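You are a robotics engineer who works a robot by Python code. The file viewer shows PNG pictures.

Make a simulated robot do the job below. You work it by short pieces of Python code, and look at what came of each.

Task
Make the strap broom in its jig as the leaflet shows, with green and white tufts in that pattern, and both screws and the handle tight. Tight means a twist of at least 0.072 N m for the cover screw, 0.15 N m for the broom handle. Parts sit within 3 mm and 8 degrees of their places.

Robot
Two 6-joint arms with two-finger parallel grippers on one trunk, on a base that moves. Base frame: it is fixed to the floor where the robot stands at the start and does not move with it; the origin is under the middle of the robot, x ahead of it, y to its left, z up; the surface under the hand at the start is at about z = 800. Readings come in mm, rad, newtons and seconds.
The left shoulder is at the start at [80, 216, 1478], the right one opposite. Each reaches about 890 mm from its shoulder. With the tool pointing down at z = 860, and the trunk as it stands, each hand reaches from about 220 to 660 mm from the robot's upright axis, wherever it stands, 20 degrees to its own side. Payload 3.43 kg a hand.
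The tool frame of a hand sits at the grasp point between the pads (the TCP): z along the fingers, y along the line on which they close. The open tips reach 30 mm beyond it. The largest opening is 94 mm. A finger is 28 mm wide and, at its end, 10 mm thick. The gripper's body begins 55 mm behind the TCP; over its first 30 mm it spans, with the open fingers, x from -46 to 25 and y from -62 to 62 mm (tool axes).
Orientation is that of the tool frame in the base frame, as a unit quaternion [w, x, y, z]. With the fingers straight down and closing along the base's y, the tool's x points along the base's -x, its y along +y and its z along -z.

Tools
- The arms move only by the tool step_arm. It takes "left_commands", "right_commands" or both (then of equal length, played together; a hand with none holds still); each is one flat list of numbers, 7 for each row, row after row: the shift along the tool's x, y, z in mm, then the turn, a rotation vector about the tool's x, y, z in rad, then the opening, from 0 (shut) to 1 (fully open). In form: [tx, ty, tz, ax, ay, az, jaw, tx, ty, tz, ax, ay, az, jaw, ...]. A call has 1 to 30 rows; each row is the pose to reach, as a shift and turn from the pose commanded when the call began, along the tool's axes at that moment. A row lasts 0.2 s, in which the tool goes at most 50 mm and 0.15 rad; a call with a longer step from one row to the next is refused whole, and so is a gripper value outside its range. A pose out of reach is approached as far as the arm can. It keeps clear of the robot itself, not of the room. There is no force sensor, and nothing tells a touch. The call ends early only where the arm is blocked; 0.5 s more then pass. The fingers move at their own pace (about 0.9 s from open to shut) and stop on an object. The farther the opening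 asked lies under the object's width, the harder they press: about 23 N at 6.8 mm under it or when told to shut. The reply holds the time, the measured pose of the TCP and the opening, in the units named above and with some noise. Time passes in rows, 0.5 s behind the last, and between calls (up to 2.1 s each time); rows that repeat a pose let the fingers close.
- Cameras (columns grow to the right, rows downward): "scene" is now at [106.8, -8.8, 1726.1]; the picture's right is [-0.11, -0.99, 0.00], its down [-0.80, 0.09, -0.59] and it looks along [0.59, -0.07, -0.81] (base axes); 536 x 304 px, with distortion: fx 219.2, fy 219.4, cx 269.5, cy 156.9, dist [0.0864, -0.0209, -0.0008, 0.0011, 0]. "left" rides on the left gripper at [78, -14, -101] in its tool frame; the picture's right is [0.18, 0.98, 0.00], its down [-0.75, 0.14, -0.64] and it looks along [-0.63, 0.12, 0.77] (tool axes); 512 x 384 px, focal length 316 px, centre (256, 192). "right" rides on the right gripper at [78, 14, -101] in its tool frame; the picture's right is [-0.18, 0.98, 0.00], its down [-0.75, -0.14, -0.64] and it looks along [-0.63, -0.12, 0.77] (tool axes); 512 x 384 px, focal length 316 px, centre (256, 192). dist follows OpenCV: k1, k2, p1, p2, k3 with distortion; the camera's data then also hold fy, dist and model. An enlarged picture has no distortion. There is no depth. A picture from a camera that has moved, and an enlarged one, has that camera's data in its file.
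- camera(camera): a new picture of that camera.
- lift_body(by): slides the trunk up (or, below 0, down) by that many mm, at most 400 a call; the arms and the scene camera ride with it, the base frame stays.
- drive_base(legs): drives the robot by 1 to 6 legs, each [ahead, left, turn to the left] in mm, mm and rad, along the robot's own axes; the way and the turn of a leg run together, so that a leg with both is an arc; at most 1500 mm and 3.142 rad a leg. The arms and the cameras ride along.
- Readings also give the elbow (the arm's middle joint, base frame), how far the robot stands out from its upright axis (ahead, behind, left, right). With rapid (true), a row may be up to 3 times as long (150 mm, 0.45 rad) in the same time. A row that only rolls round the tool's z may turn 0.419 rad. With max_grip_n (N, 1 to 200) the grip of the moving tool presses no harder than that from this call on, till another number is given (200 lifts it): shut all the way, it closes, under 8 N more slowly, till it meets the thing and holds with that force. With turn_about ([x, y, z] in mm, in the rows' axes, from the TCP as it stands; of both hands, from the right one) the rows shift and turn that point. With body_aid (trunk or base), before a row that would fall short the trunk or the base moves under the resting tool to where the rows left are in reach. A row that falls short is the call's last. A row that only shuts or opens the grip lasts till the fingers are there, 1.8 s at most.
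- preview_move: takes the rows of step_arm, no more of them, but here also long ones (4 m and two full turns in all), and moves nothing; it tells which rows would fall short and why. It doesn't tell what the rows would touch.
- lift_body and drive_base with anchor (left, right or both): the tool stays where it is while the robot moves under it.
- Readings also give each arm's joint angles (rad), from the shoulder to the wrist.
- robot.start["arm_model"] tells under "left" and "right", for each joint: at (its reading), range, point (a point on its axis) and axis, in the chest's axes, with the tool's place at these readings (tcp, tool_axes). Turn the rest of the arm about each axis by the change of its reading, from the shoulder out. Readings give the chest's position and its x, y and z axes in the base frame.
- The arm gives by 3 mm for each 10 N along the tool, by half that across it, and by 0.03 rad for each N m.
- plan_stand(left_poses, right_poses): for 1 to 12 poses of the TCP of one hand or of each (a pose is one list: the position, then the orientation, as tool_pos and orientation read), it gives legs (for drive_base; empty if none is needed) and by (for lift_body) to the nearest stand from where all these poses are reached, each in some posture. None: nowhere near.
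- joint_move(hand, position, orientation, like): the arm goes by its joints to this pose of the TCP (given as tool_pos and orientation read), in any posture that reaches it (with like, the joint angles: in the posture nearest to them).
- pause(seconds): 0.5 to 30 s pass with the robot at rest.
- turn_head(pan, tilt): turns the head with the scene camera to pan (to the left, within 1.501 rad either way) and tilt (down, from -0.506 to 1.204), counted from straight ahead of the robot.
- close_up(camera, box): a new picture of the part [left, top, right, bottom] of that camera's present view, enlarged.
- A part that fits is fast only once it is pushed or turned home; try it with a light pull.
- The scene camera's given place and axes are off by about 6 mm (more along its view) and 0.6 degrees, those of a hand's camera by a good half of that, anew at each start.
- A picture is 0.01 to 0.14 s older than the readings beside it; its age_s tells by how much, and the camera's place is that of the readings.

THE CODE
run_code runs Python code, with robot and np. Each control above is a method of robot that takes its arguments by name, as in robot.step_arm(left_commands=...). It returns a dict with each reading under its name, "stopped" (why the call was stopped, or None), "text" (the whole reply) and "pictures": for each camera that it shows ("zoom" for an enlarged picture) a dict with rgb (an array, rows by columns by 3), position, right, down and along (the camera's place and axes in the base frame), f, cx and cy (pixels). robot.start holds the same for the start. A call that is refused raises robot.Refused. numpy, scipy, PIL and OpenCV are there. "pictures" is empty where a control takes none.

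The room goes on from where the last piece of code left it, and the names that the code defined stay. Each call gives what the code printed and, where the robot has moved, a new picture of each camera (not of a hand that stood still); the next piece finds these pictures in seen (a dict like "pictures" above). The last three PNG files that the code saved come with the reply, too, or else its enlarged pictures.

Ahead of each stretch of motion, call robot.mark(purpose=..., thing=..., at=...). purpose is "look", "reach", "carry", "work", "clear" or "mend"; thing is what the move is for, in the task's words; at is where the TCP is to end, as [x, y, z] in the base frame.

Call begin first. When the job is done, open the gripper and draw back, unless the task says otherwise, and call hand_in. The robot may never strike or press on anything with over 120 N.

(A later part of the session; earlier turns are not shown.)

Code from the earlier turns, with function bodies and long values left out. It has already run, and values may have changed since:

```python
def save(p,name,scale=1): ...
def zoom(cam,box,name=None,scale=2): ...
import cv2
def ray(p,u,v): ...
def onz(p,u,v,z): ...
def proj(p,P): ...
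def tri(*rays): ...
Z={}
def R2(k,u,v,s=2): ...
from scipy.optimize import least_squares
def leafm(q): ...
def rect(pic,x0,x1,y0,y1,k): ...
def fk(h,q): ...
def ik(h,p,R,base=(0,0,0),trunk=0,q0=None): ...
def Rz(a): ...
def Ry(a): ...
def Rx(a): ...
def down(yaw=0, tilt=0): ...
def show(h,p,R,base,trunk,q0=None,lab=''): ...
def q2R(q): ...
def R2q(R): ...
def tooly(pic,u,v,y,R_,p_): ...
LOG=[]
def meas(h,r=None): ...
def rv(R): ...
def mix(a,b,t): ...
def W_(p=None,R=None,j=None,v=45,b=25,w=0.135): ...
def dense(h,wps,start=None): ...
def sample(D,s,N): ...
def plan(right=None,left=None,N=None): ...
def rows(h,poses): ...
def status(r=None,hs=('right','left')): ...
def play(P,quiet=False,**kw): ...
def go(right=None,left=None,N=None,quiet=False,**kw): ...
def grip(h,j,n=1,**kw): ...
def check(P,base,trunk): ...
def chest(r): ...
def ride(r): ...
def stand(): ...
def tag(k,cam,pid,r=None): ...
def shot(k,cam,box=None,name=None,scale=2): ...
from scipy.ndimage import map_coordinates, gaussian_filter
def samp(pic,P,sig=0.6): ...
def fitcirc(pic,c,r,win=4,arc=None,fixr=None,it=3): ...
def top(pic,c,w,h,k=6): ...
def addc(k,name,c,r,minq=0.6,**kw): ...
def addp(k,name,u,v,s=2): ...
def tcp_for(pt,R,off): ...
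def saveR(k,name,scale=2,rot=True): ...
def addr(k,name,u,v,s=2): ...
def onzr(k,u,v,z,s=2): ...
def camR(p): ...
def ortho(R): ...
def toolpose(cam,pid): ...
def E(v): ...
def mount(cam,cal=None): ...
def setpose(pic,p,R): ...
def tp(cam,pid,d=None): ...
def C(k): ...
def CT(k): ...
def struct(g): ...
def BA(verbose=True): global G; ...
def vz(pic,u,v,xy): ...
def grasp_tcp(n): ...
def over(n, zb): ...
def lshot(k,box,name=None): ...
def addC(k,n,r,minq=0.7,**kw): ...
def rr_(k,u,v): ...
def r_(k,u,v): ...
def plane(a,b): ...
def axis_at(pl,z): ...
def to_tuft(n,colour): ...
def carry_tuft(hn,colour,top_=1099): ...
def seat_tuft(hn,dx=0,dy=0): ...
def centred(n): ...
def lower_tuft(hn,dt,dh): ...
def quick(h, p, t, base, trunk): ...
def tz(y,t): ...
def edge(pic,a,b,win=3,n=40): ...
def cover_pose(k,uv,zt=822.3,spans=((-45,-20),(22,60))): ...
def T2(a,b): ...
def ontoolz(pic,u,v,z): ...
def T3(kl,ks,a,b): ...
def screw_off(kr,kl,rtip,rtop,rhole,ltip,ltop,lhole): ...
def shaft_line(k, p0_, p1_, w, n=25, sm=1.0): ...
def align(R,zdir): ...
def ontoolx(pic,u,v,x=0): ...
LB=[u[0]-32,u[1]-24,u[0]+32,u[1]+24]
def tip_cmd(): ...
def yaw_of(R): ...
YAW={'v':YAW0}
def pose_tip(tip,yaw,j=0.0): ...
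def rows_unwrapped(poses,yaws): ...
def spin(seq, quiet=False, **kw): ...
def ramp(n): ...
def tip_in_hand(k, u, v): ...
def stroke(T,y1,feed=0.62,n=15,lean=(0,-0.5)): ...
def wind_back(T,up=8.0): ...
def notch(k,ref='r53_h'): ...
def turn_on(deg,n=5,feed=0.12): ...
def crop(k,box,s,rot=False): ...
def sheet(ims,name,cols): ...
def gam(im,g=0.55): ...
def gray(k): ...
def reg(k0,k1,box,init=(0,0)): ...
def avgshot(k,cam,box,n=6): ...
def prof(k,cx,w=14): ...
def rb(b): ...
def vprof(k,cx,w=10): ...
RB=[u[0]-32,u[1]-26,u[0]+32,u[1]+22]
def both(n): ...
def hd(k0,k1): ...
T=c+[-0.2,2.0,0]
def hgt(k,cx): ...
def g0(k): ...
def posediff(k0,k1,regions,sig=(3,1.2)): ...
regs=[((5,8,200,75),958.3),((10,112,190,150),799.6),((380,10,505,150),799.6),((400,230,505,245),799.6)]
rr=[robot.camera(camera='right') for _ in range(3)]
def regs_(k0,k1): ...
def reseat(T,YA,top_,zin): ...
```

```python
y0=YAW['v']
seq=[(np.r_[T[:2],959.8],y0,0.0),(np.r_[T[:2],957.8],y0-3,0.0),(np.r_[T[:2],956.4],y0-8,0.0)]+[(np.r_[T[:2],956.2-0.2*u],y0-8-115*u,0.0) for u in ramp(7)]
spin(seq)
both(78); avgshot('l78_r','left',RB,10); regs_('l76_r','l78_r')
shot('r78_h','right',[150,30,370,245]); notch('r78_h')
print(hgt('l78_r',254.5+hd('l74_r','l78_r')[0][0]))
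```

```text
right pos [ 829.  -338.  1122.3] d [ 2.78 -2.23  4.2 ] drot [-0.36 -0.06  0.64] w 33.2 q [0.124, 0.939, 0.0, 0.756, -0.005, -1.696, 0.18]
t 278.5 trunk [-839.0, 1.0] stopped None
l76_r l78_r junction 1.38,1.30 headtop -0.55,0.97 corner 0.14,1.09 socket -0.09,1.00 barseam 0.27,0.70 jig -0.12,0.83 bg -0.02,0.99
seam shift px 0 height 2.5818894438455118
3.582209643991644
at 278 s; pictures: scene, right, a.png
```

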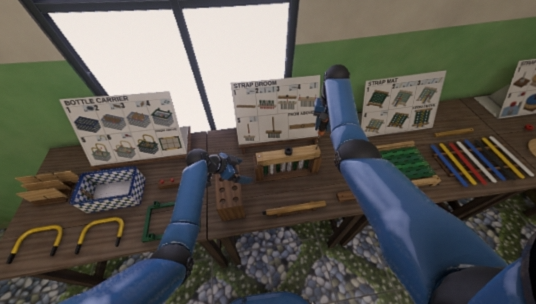

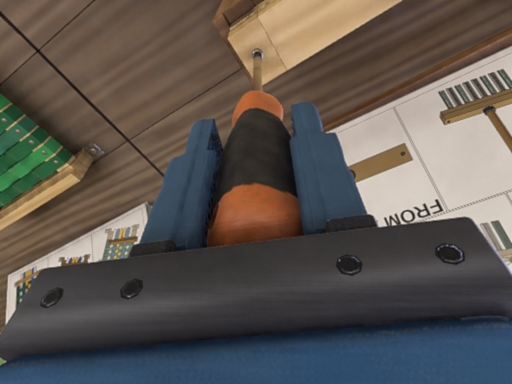

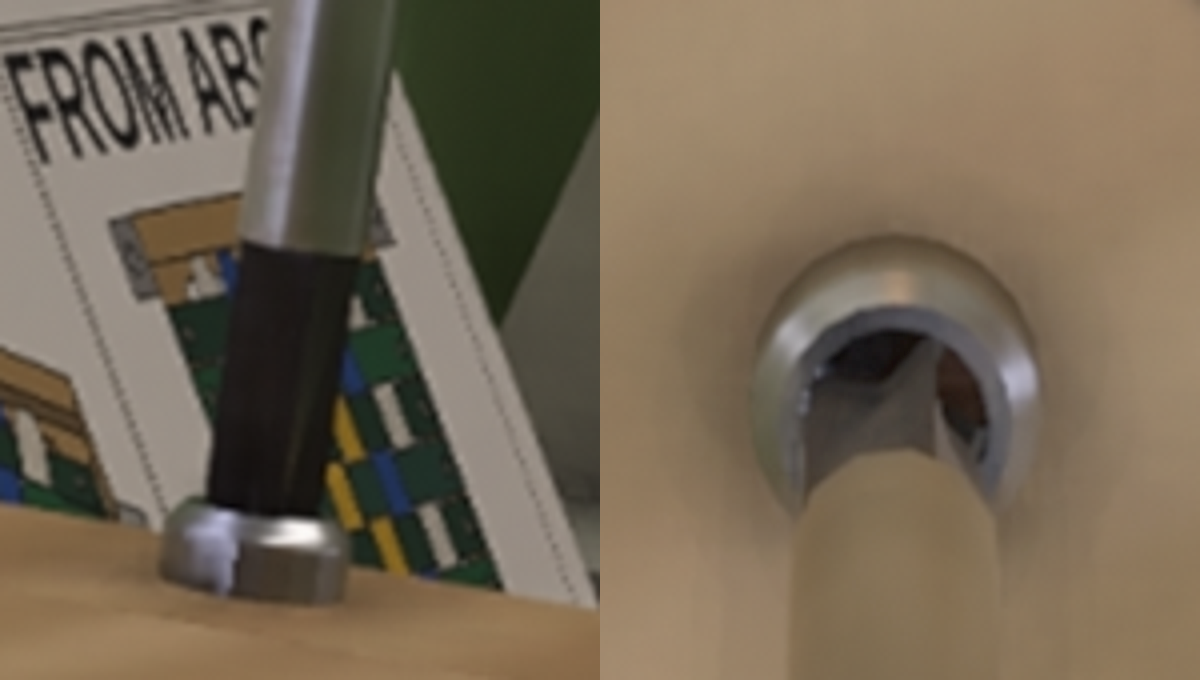

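```python
avgshot('r78_f','right',[0,0,512,384],4); avgshot('r78_w','right',[140,0,380,180],6)
robot.mark(purpose='clear',thing='right cover screw',at=[829,-338,1140])
c=tip_cmd(); y0=YAW['v']
spin([(c+[0,0,4],y0,0.0),(c+[0,0,10],y0,0.0),(c+[0,0,17],y0,0.0),(c+[0,0,21],y0,0.0)])
avgshot('r79_f','right',[0,0,512,384],4); avgshot('r79_w','right',[140,0,380,180],6)
avgshot('r79_t','right',[225,15,289,75],6); save(Z['r79_t'],'b.png',2)
avgshot('l79_r','left',RB,10); saveR('l79_r','a.png')
save(Z['r78_f'],'c.png',2)
```

```text
right pos [ 828.6 -336.8 1135.7] d [ 2.38 -1.03 -3.4 ] drot [-0.23  0.04  0.39] w 33.2 q [0.126, 0.93, 0.0, 0.819, -0.003, -1.751, 0.185]
t 279.5 trunk [-839.0, 1.0] stopped None
at 280 s; pictures: scene, right, b.png, a.png, c.png
```

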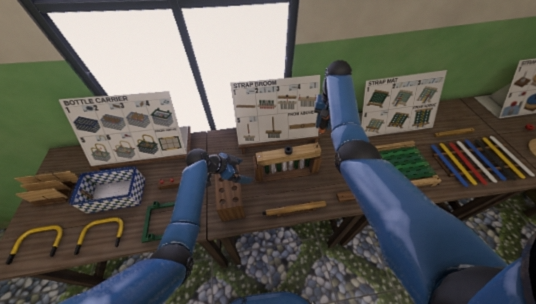

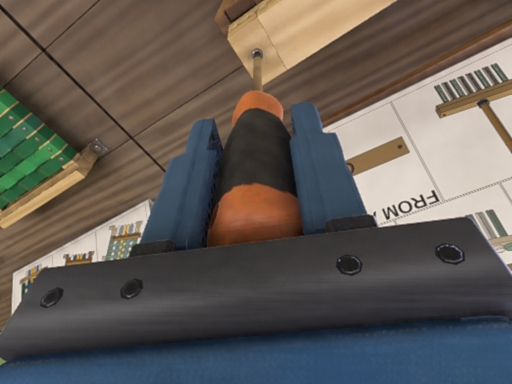

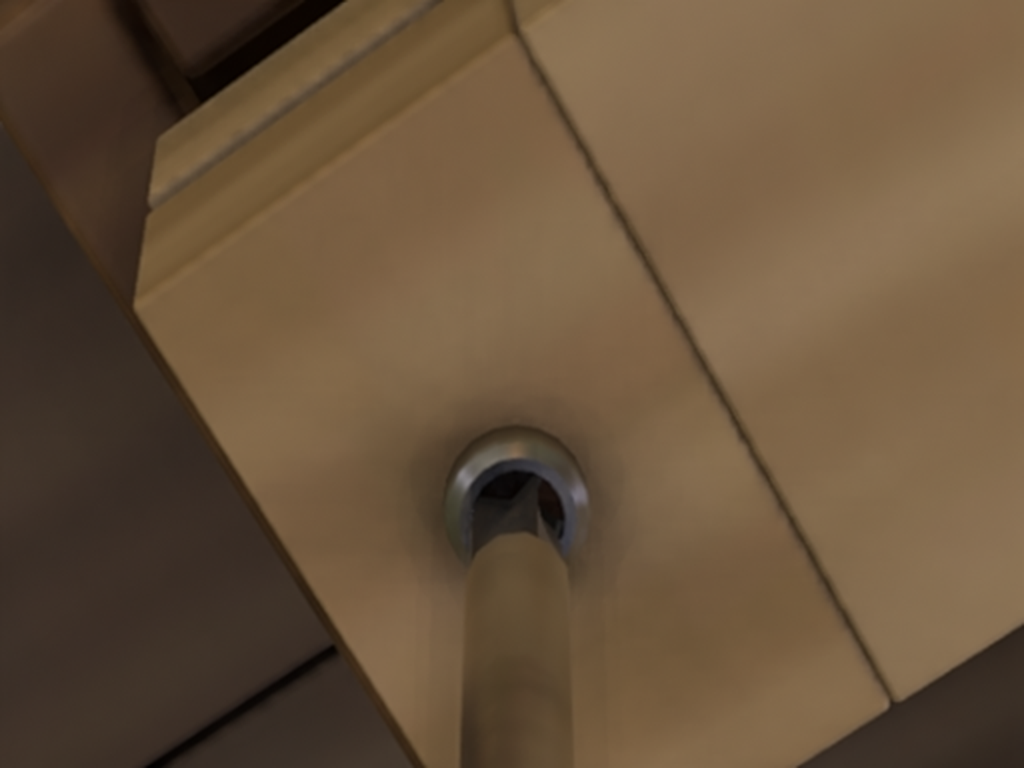

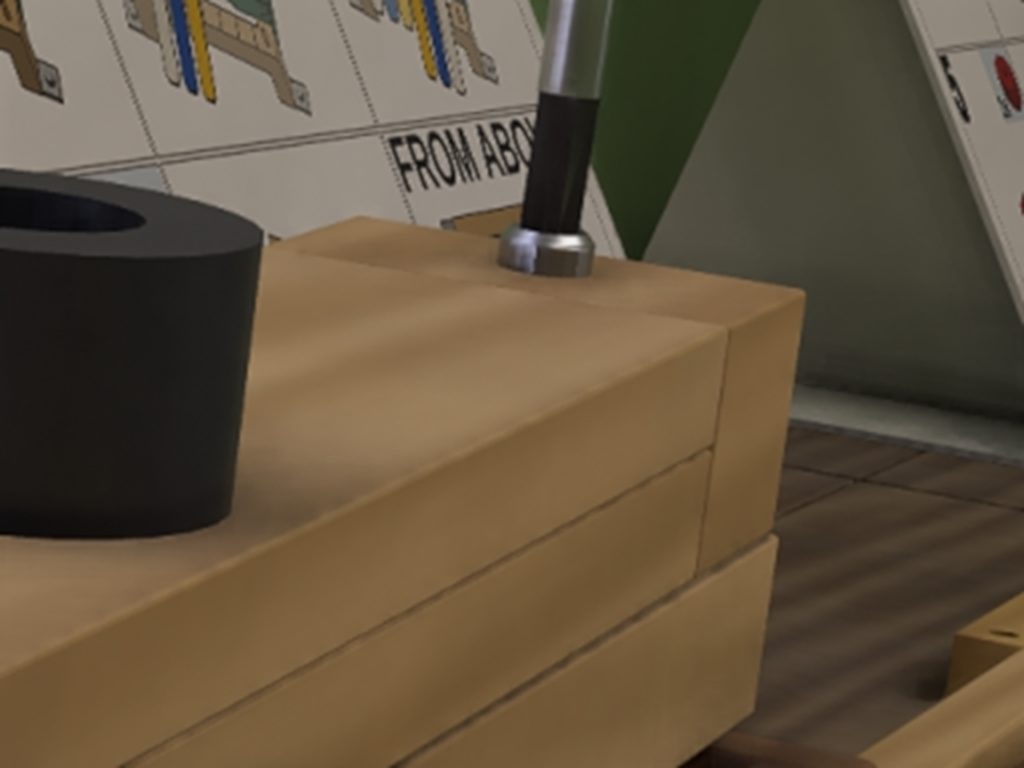

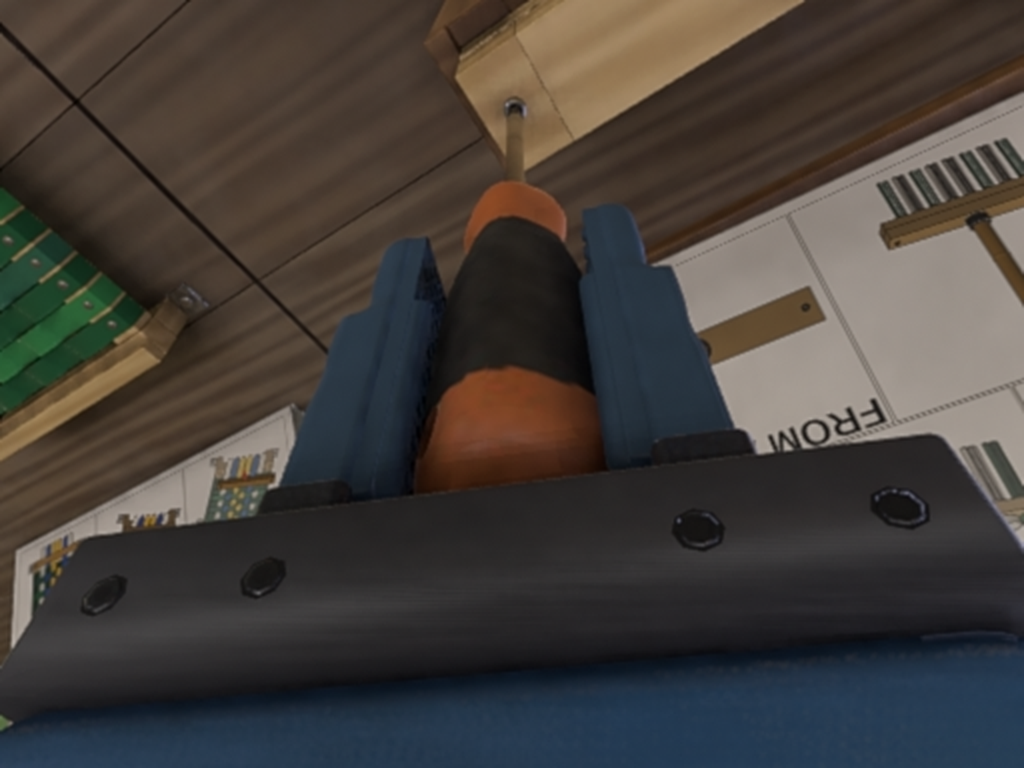

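```python
shot('l79','left',None); saveR('l79','a.png')
u=proj(C('l79'),[815,-340,930]); print(u)
avgshot('l79_j','left',[u[0]-50,u[1]-45,u[0]+46,u[1]+27],4); saveR('l79_j','b.png')
avgshot('r79_j','right',[200,0,296,72],4); save(Z['r79_j'],'c.png',2)
```

```text
[199.64 177.01]
at 280 s; pictures: a.png, b.png, c.png
```

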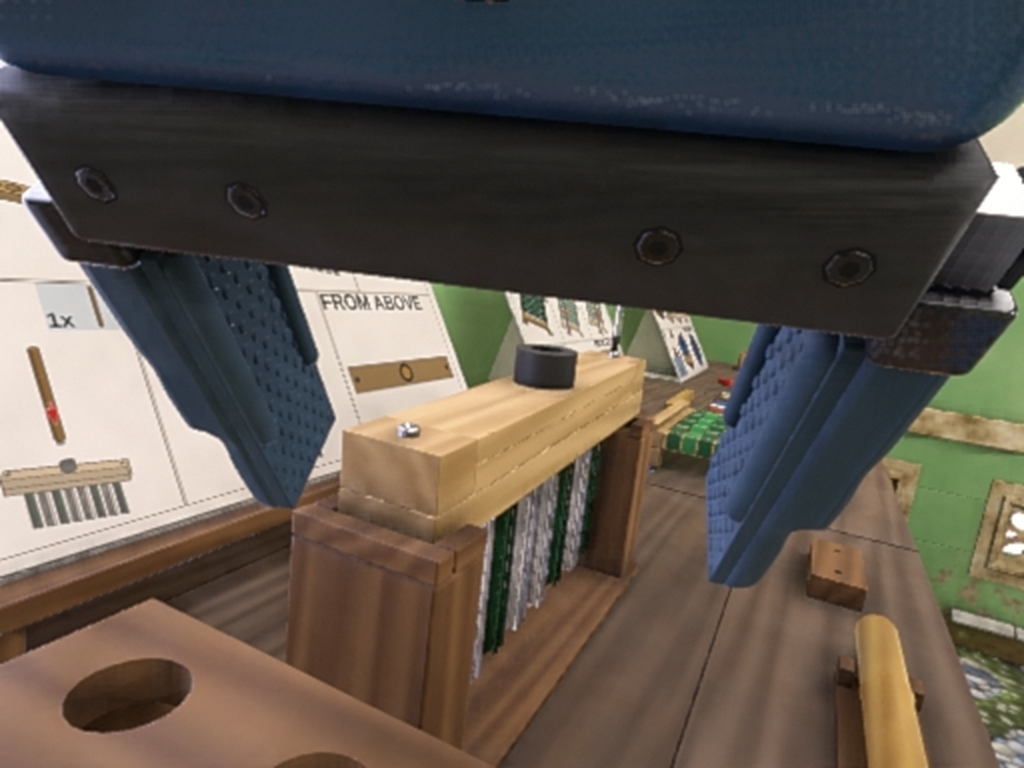

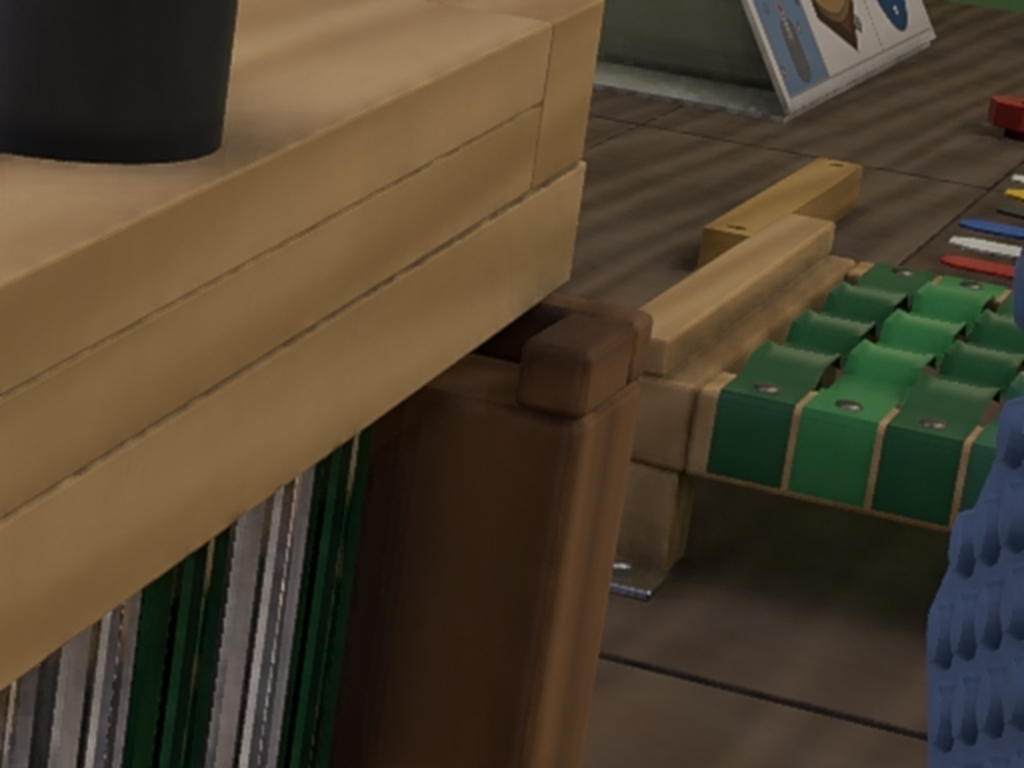

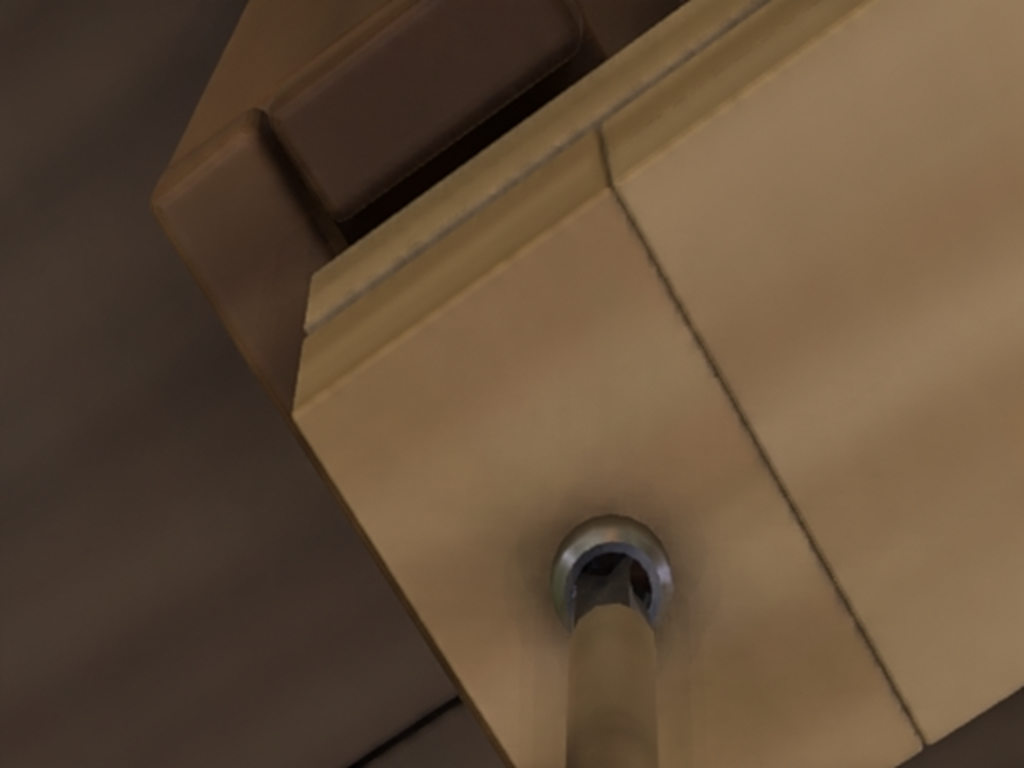

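```python
def posediff2(k0,k1,regions,x0,piv,sig=(3,1.2)):
    c0=C(k0); a,b=g0(k0),g0(k1); x=np.array(x0,float); piv=np.array(piv,float)
    for s_ in sig:
        A=gaussian_filter(a,s_)-gaussian_filter(a,12); B=gaussian_filter(b,s_)-gaussian_filter(b,12); PP=[];VV=[]
        for box,z in regions:
            us,vs=np.meshgrid(np.arange(box[0],box[2],1),np.arange(box[1],box[3],1)); us=us.ravel(); vs=vs.ravel()
            d=c0['along'][None]+np.outer((us-c0['cx'])/c0['f'],c0['right'])+np.outer((vs-c0['cy'])/c0['f'],c0['down'])
            PP.append(c0['position']+d*((z-c0['position'][2])/d[:,2])[:,None]); VV.append(A[vs,us])
        def f(x):
            Q=E(x[3:]/1000); c=dict(c0); c['position']=piv+Q@(c0['position']-piv)+x[:3]
            for n in ('right','down','along'): c[n]=Q@c0[n]
            out=[]
            for P_,V in zip(PP,VV):
                u=proj(c,P_); v=map_coordinates(B,[u[:,1],u[:,0]],order=1,mode='nearest'); out.append(v*(v@V)/(v@v)-V)
            return np.concatenate(out)
        x=least_squares(f,x+0.01,diff_step=None,loss='soft_l1',f_scale=3).x
    return x
regs=[((12,12,195,95),799.6),((110,95,180,150),799.6),((380,25,470,50),799.6),((320,62,400,88),799.6),((214,12,226,34),924)]
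print(posediff2('r78_f','r79_f',regs,[0,0,12,0,0,0],[831,-337,960]))
print(posediff2('r78_f','r79_f',regs[:4],[0,0,12,0,0,0],[831,-337,960]))
# the screw as the left camera sees it, against the far background
print(reg('l78_r','l79_r',(120,10,200,120))[0], reg('l78_r','l79_r',(400,280,500,380),init=(4,-4))[0])
print(vz(C('l78_r'),512-253.5,384-197,[831,-337]), vz(C('l78_r'),512-(273.3-4.6),384-(125+4.5),[831,-337]))
```

```text
[-0.16  0.07 13.13  1.34  3.5  -8.67]
[-0.91 -0.51 13.68  4.02  1.24 -7.2 ]
[ 3.38 -5.03] [ 3.62 -3.89]
(array([ 831.33, -336.88,  961.73]), np.float64(0.34783705581895397)) (array([ 830.41, -337.22,  974.99]), np.float64(0.6247095138141576))
at 280 s; pictures: none, as the robot has not moved
```

```python
robot.mark(purpose='mend',thing='broom head back into the jig',at=[829,-338,1124])
c=tip_cmd(); y0=YAW['v']; print(c)
xy=c[:2]+[0.6,0.0]
spin([(np.r_[xy,c[2]-2.5],y0,0.0),(np.r_[xy,c[2]-6],y0,0.0),(np.r_[xy,c[2]-9.5],y0,0.0),(np.r_[c[:2],c[2]-12.5],y0,0.0),(np.r_[c[:2],c[2]-14.6],y0+2,0.0),(np.r_[c[:2],c[2]-15.0],y0+4,0.0)])
avgshot('l80_r','left',RB,6); regs_('l77_r','l80_r')
avgshot('l80_j','left',[u[0]-50,u[1]-45,u[0]+46,u[1]+27],4); saveR('l80_j','b.png')
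saveR('l80_r','a.png')
```

```text
[ 827.55 -335.89  977.  ]
right pos [ 830.  -336.4 1132.7] d [ 3.78 -0.53  8.6 ] drot [-0.85 -0.36 -0.25] w 33.2 q [0.122, 0.939, 0.0, 0.784, -0.012, -1.717, 0.127]
t 281.4 trunk [-839.0, 1.0] stopped None
l77_r l80_r junction -16.14,3.28 headtop 4.15,-1.34 corner -5.08,2.96 socket -6.19,-31.96 barseam 5.24,-1.49 jig -3.37,3.11 bg -3.21,3.90
at 281 s; pictures: scene, right, b.png, a.png
```

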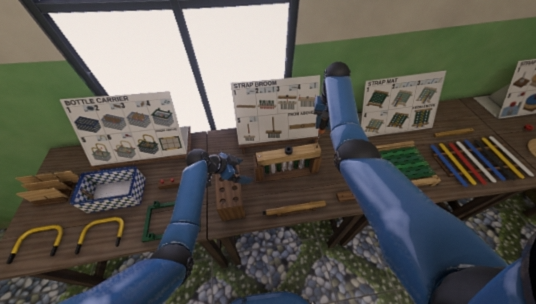

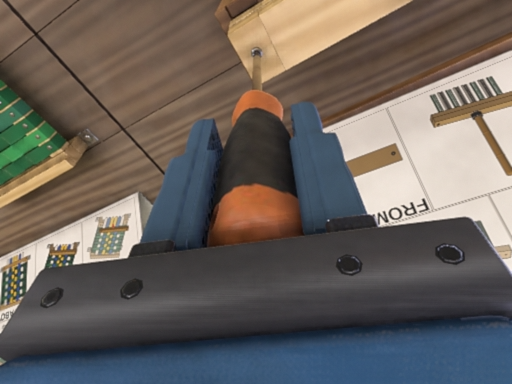

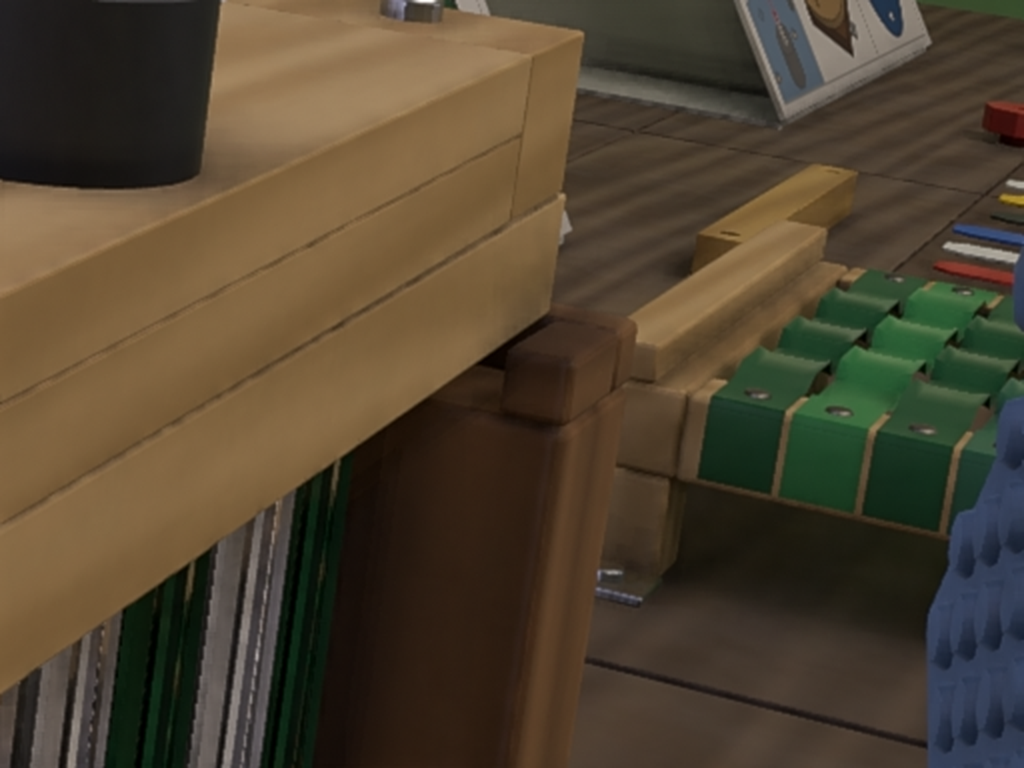

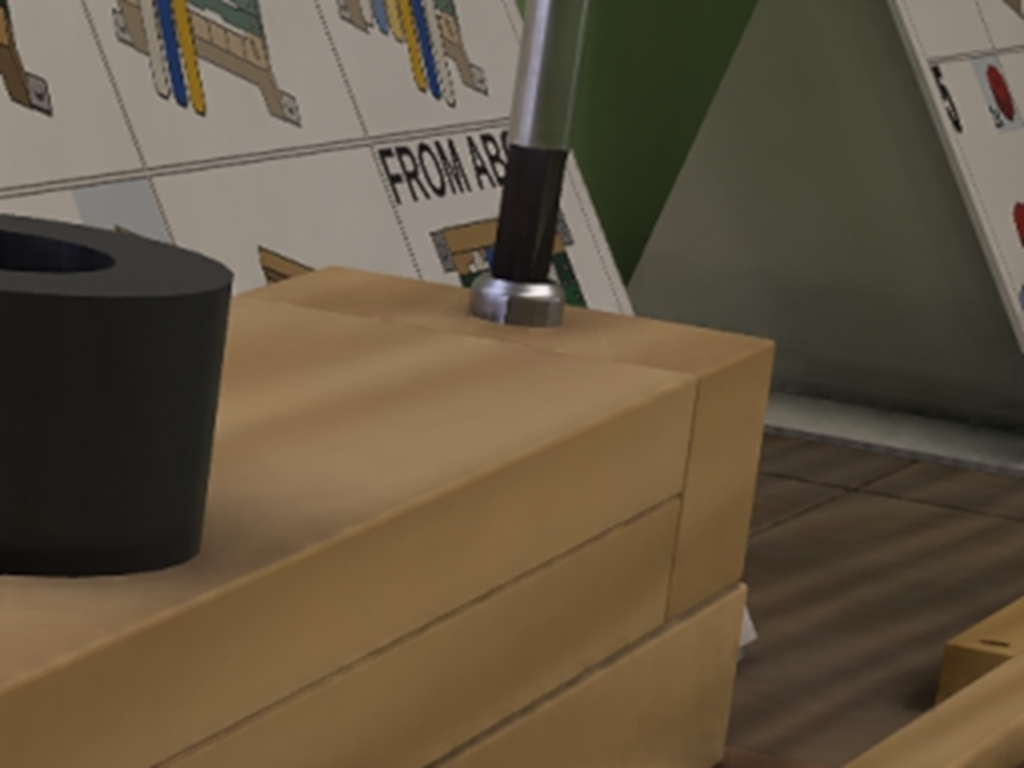

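```python
avgshot('r80_j','right',[200,0,320,90],4); save(Z['r80_j'],'a.png',2)
avgshot('r80_f','right',[0,0,512,384],4)
shot('l80','left',None); u2=proj(C('l80'),[808,-55,925]); print(u2)
avgshot('l80_k','left',[u2[0]-64,u2[1]-40,u2[0]+64,u2[1]+56],4); saveR('l80_k','b.png')
save(Z['r78_w'],'c.png',2)
```

```text
[324.61 114.91]
at 281 s; pictures: a.png, b.png, c.png
```

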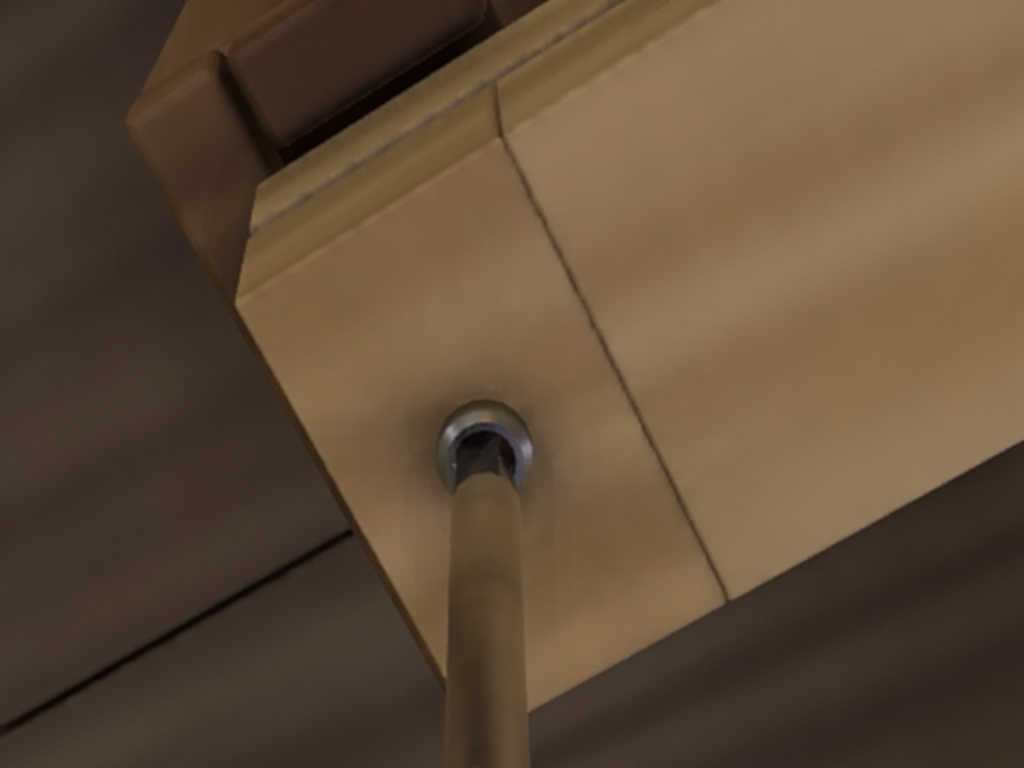

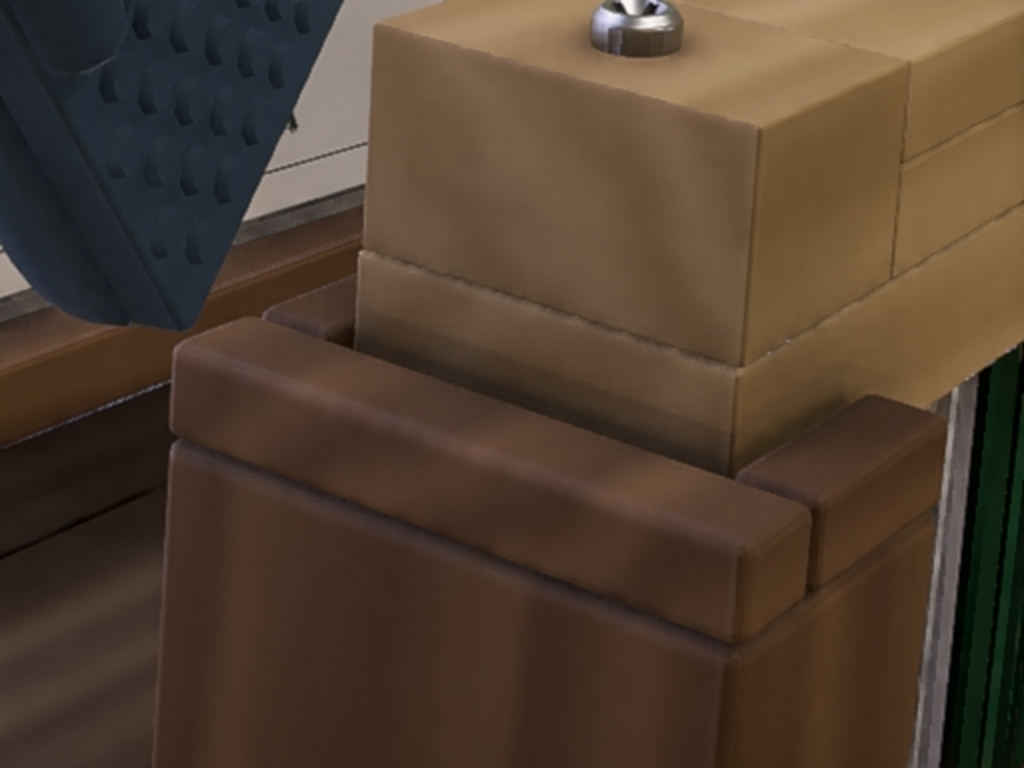

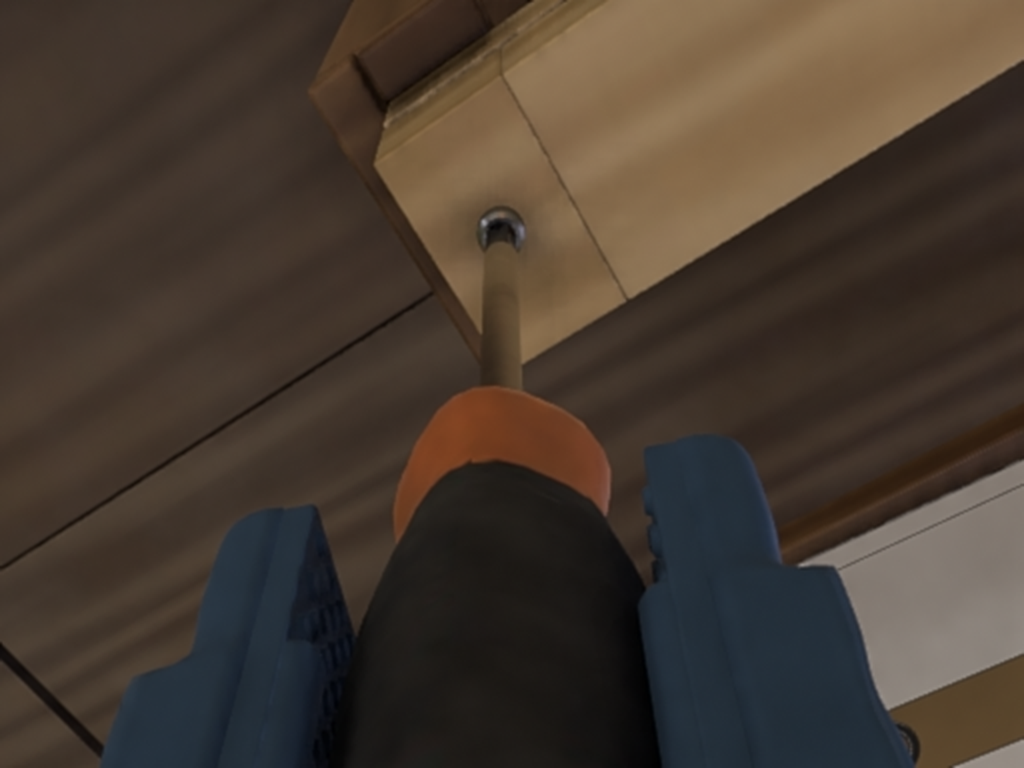

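```python
c=tip_cmd(); y0=YAW['v']; print(c)
spin([(np.r_[c[:2],966.0],y0,0.0),(np.r_[c[:2],970.0],y0,0.0),(np.r_[c[:2],971.8],y0,0.0),(np.r_[c[:2]+[-0.1,1.6],971.8],y0,0.0),(np.r_[c[:2]+[-0.25,3.4],971.7],y0,0.0),(np.r_[c[:2]+[-0.35,4.8],971.5],y0,0.0)])
avgshot('r81_j','right',[200,0,320,90],4); save(Z['r81_j'],'a.png',2)
avgshot('l81_r','left',RB,4); saveR('l81_r','b.png')
avgshot('l81_k','left',[u2[0]-64,u2[1]-40,u2[0]+64,u2[1]+56],4); saveR('l81_k','c.png')
```

```text
[ 827.55 -335.89  962.  ]
right pos [ 830.  -333.7 1131.9] d [ 4.13 -2.63 -1.7 ] drot [-1.19 -0.32 -0.14] w 33.2 q [0.112, 0.922, 0.0, 0.826, -0.023, -1.738, 0.133]
t 283.0 trunk [-839.0, 1.0] stopped None
at 283 s; pictures: scene, right, a.png, b.png, c.png
```

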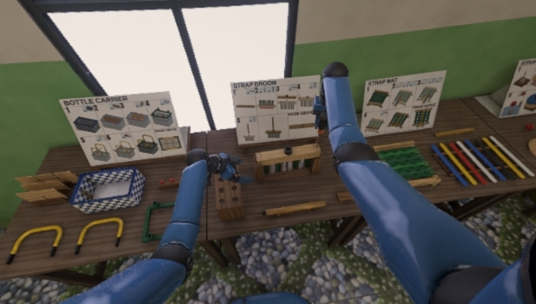

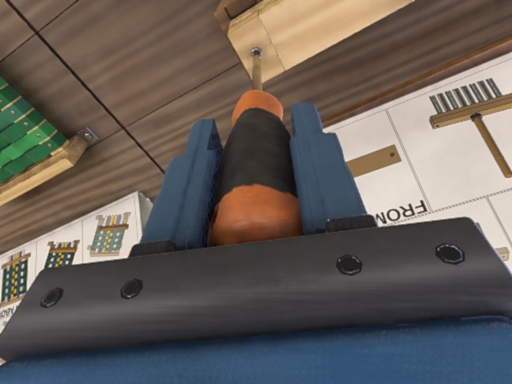

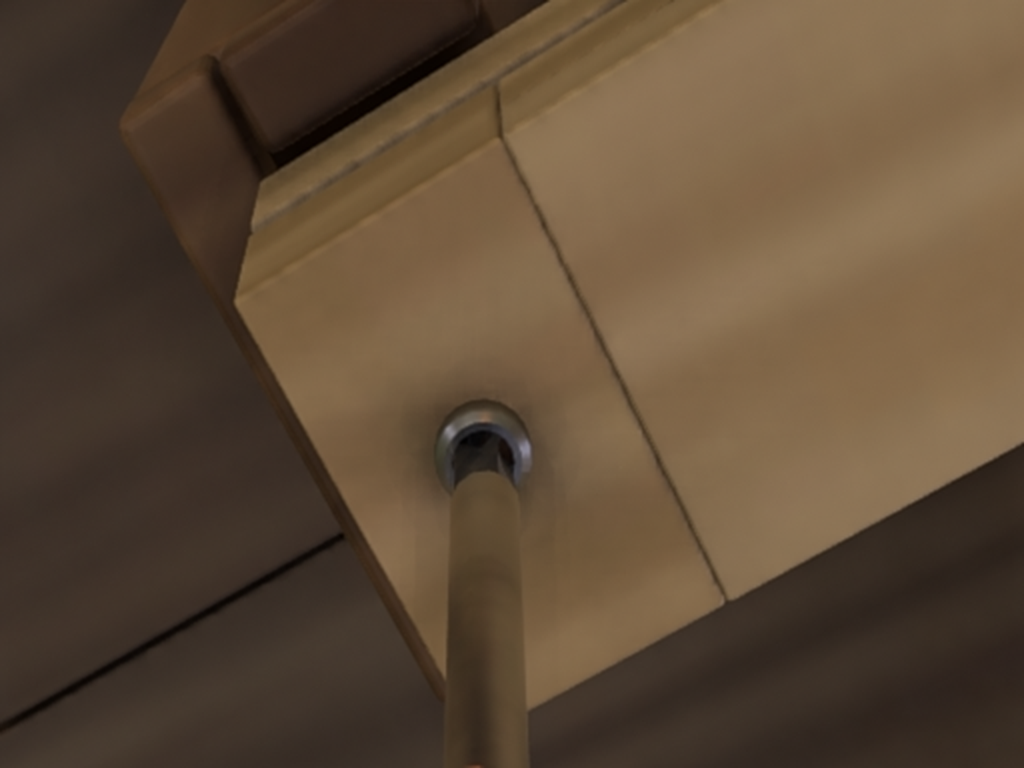

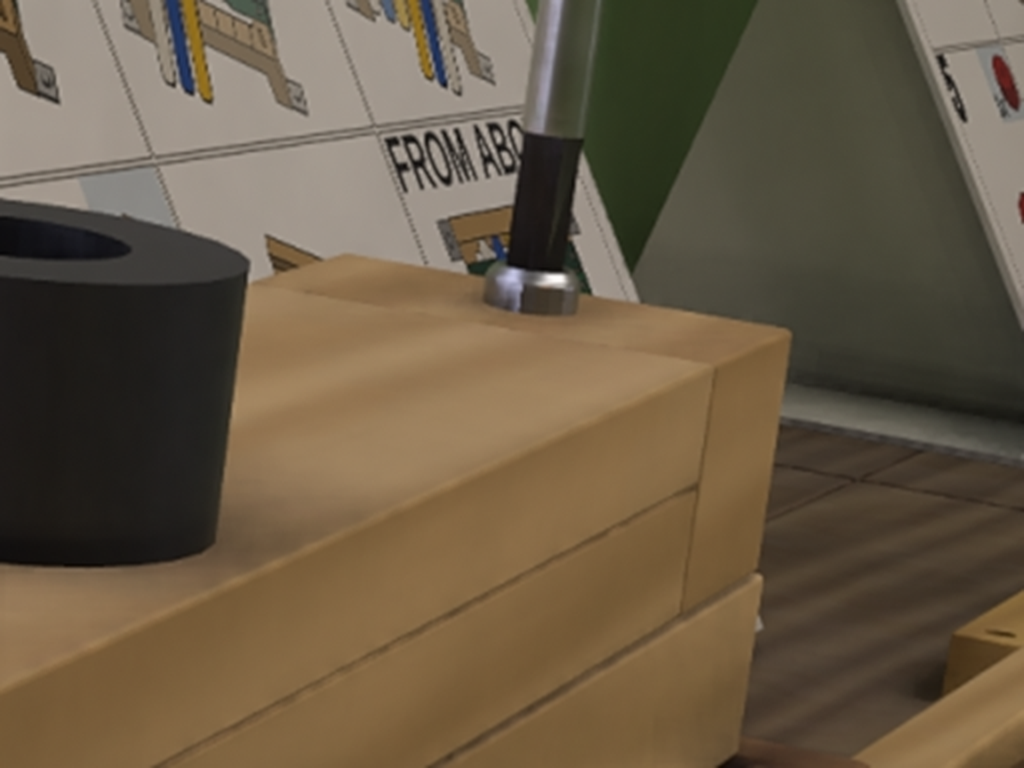

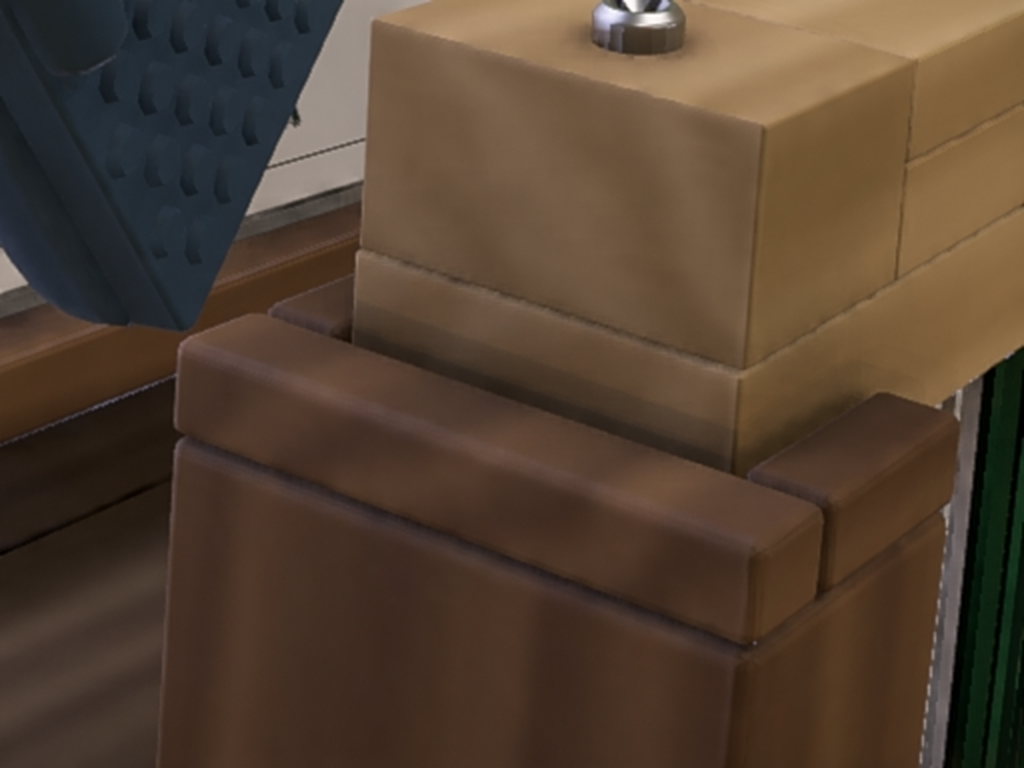

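```python
c=tip_cmd(); y0=YAW['v']
spin([(c+[-0.1,1.0,0.2],y0,0.0),(c+[-0.2,2.0,0.3],y0,0.0),(c+[-0.2,2.6,0.3],y0,0.0)])
avgshot('r82_j','right',[200,0,320,90],4); save(Z['r82_j'],'a.png',2)
avgshot('l82_r','left',RB,4); saveR('l82_r','b.png')
avgshot('l82_k','left',[u2[0]-64,u2[1]-40,u2[0]+64,u2[1]+56],4); saveR('l82_k','c.png')
```

```text
right pos [ 828.9 -328.5 1132.1] d [ 3.23 -0.03 -1.8 ] drot [-0.26 -0.2  -0.01] w 33.2 q [0.115, 0.92, 0.0, 0.831, -0.002, -1.745, 0.133]
t 284.3 trunk [-839.0, 1.0] stopped None
at 284 s; pictures: scene, right, a.png, b.png, c.png
```

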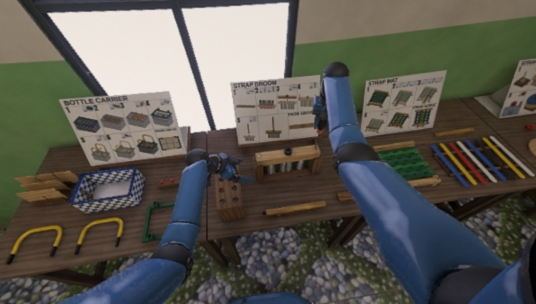

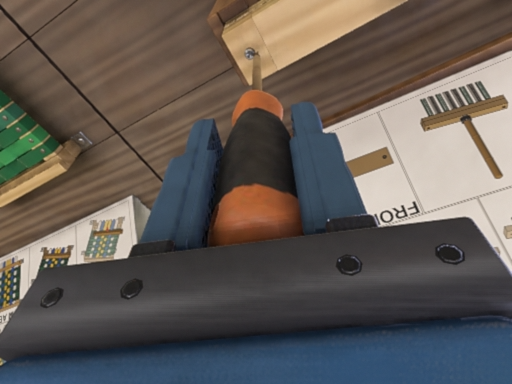

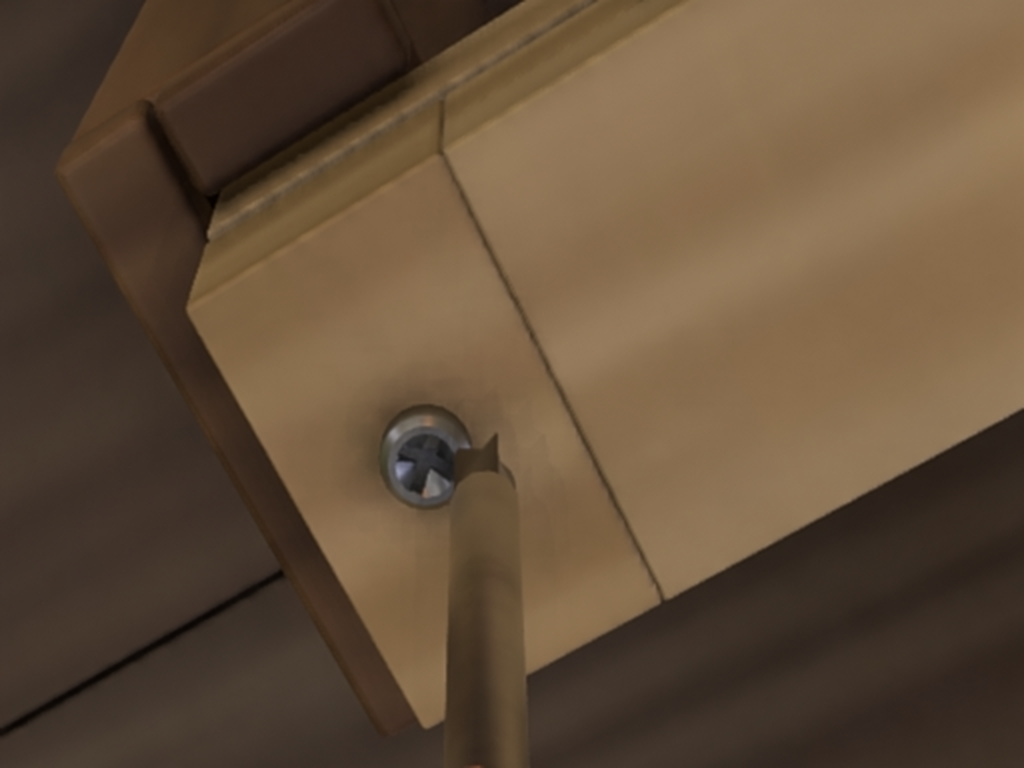

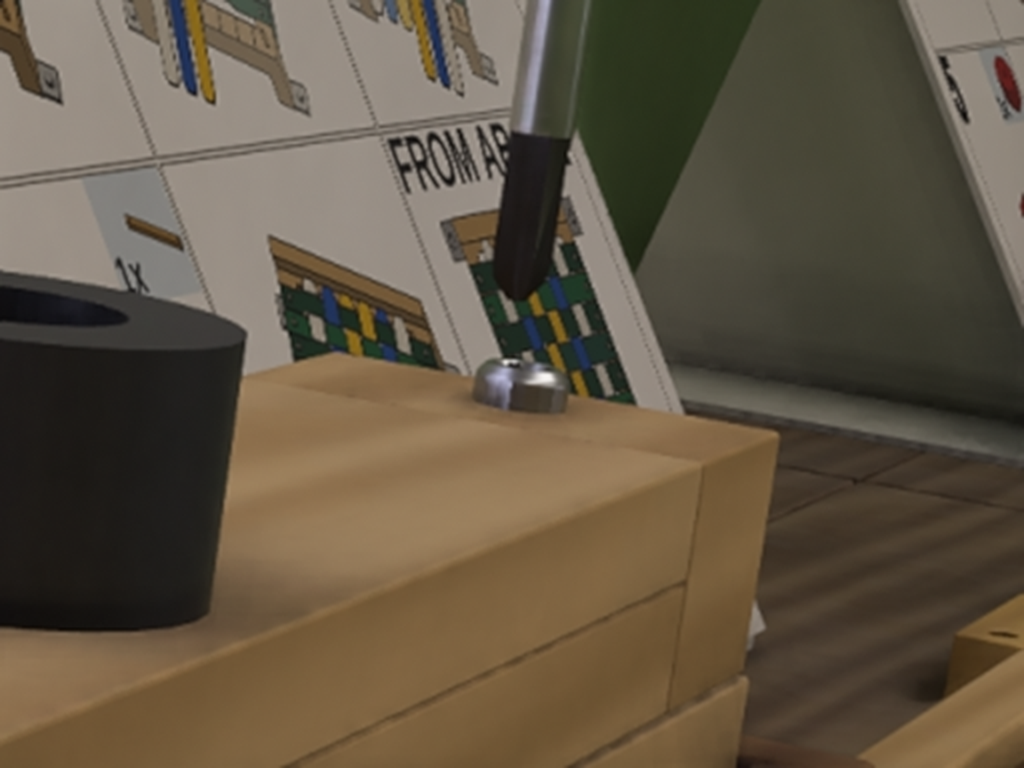

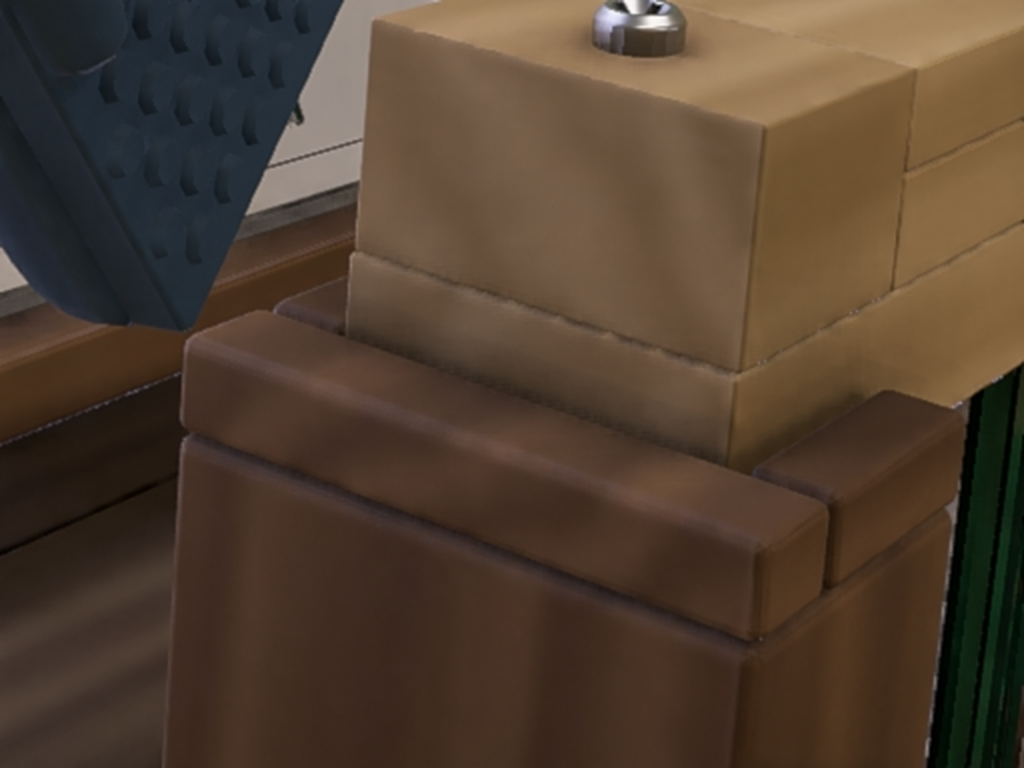

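```python
avgshot('r82_t','right',[217,25,281,85],8)
sheet([gam(crop('r54_t',(225,130,325,230),6),0.6),gam(crop('r82_t',(205,150,305,250),6),0.6)],'a.png',2)
avgshot('l82_t','left',LB,8)
sheet([gam(crop(k,(190,215,320,310),5,True),0.8) for k in ('l54_t','l62_t','l82_t')],'b.png',2)
print([k for k in Z if k[0] in 'lr' and k[1:3].isdigit() and 42<=int(k[1:3])<=54])
```

```text
['r42', 'r42_t', 'l42', 'l42_t', 'r43_t', 'l43_t', 'r44_t', 'l44_t', 'r44', 'r45_t', 'l45_t', 'r46_t', 'l46_t', 'r47_t', 'l47_t', 'r48_t', 'l48_t', 'r49_t', 'l49_t', 'r50_t', 'l50_t', 'r51_t', 'l51_t', 'r52_t', 'l52_t', 'r53_t', 'l53_t', 'r53_h', 'r54_t', 'l54_t']
at 284 s; pictures: a.png, b.png
```

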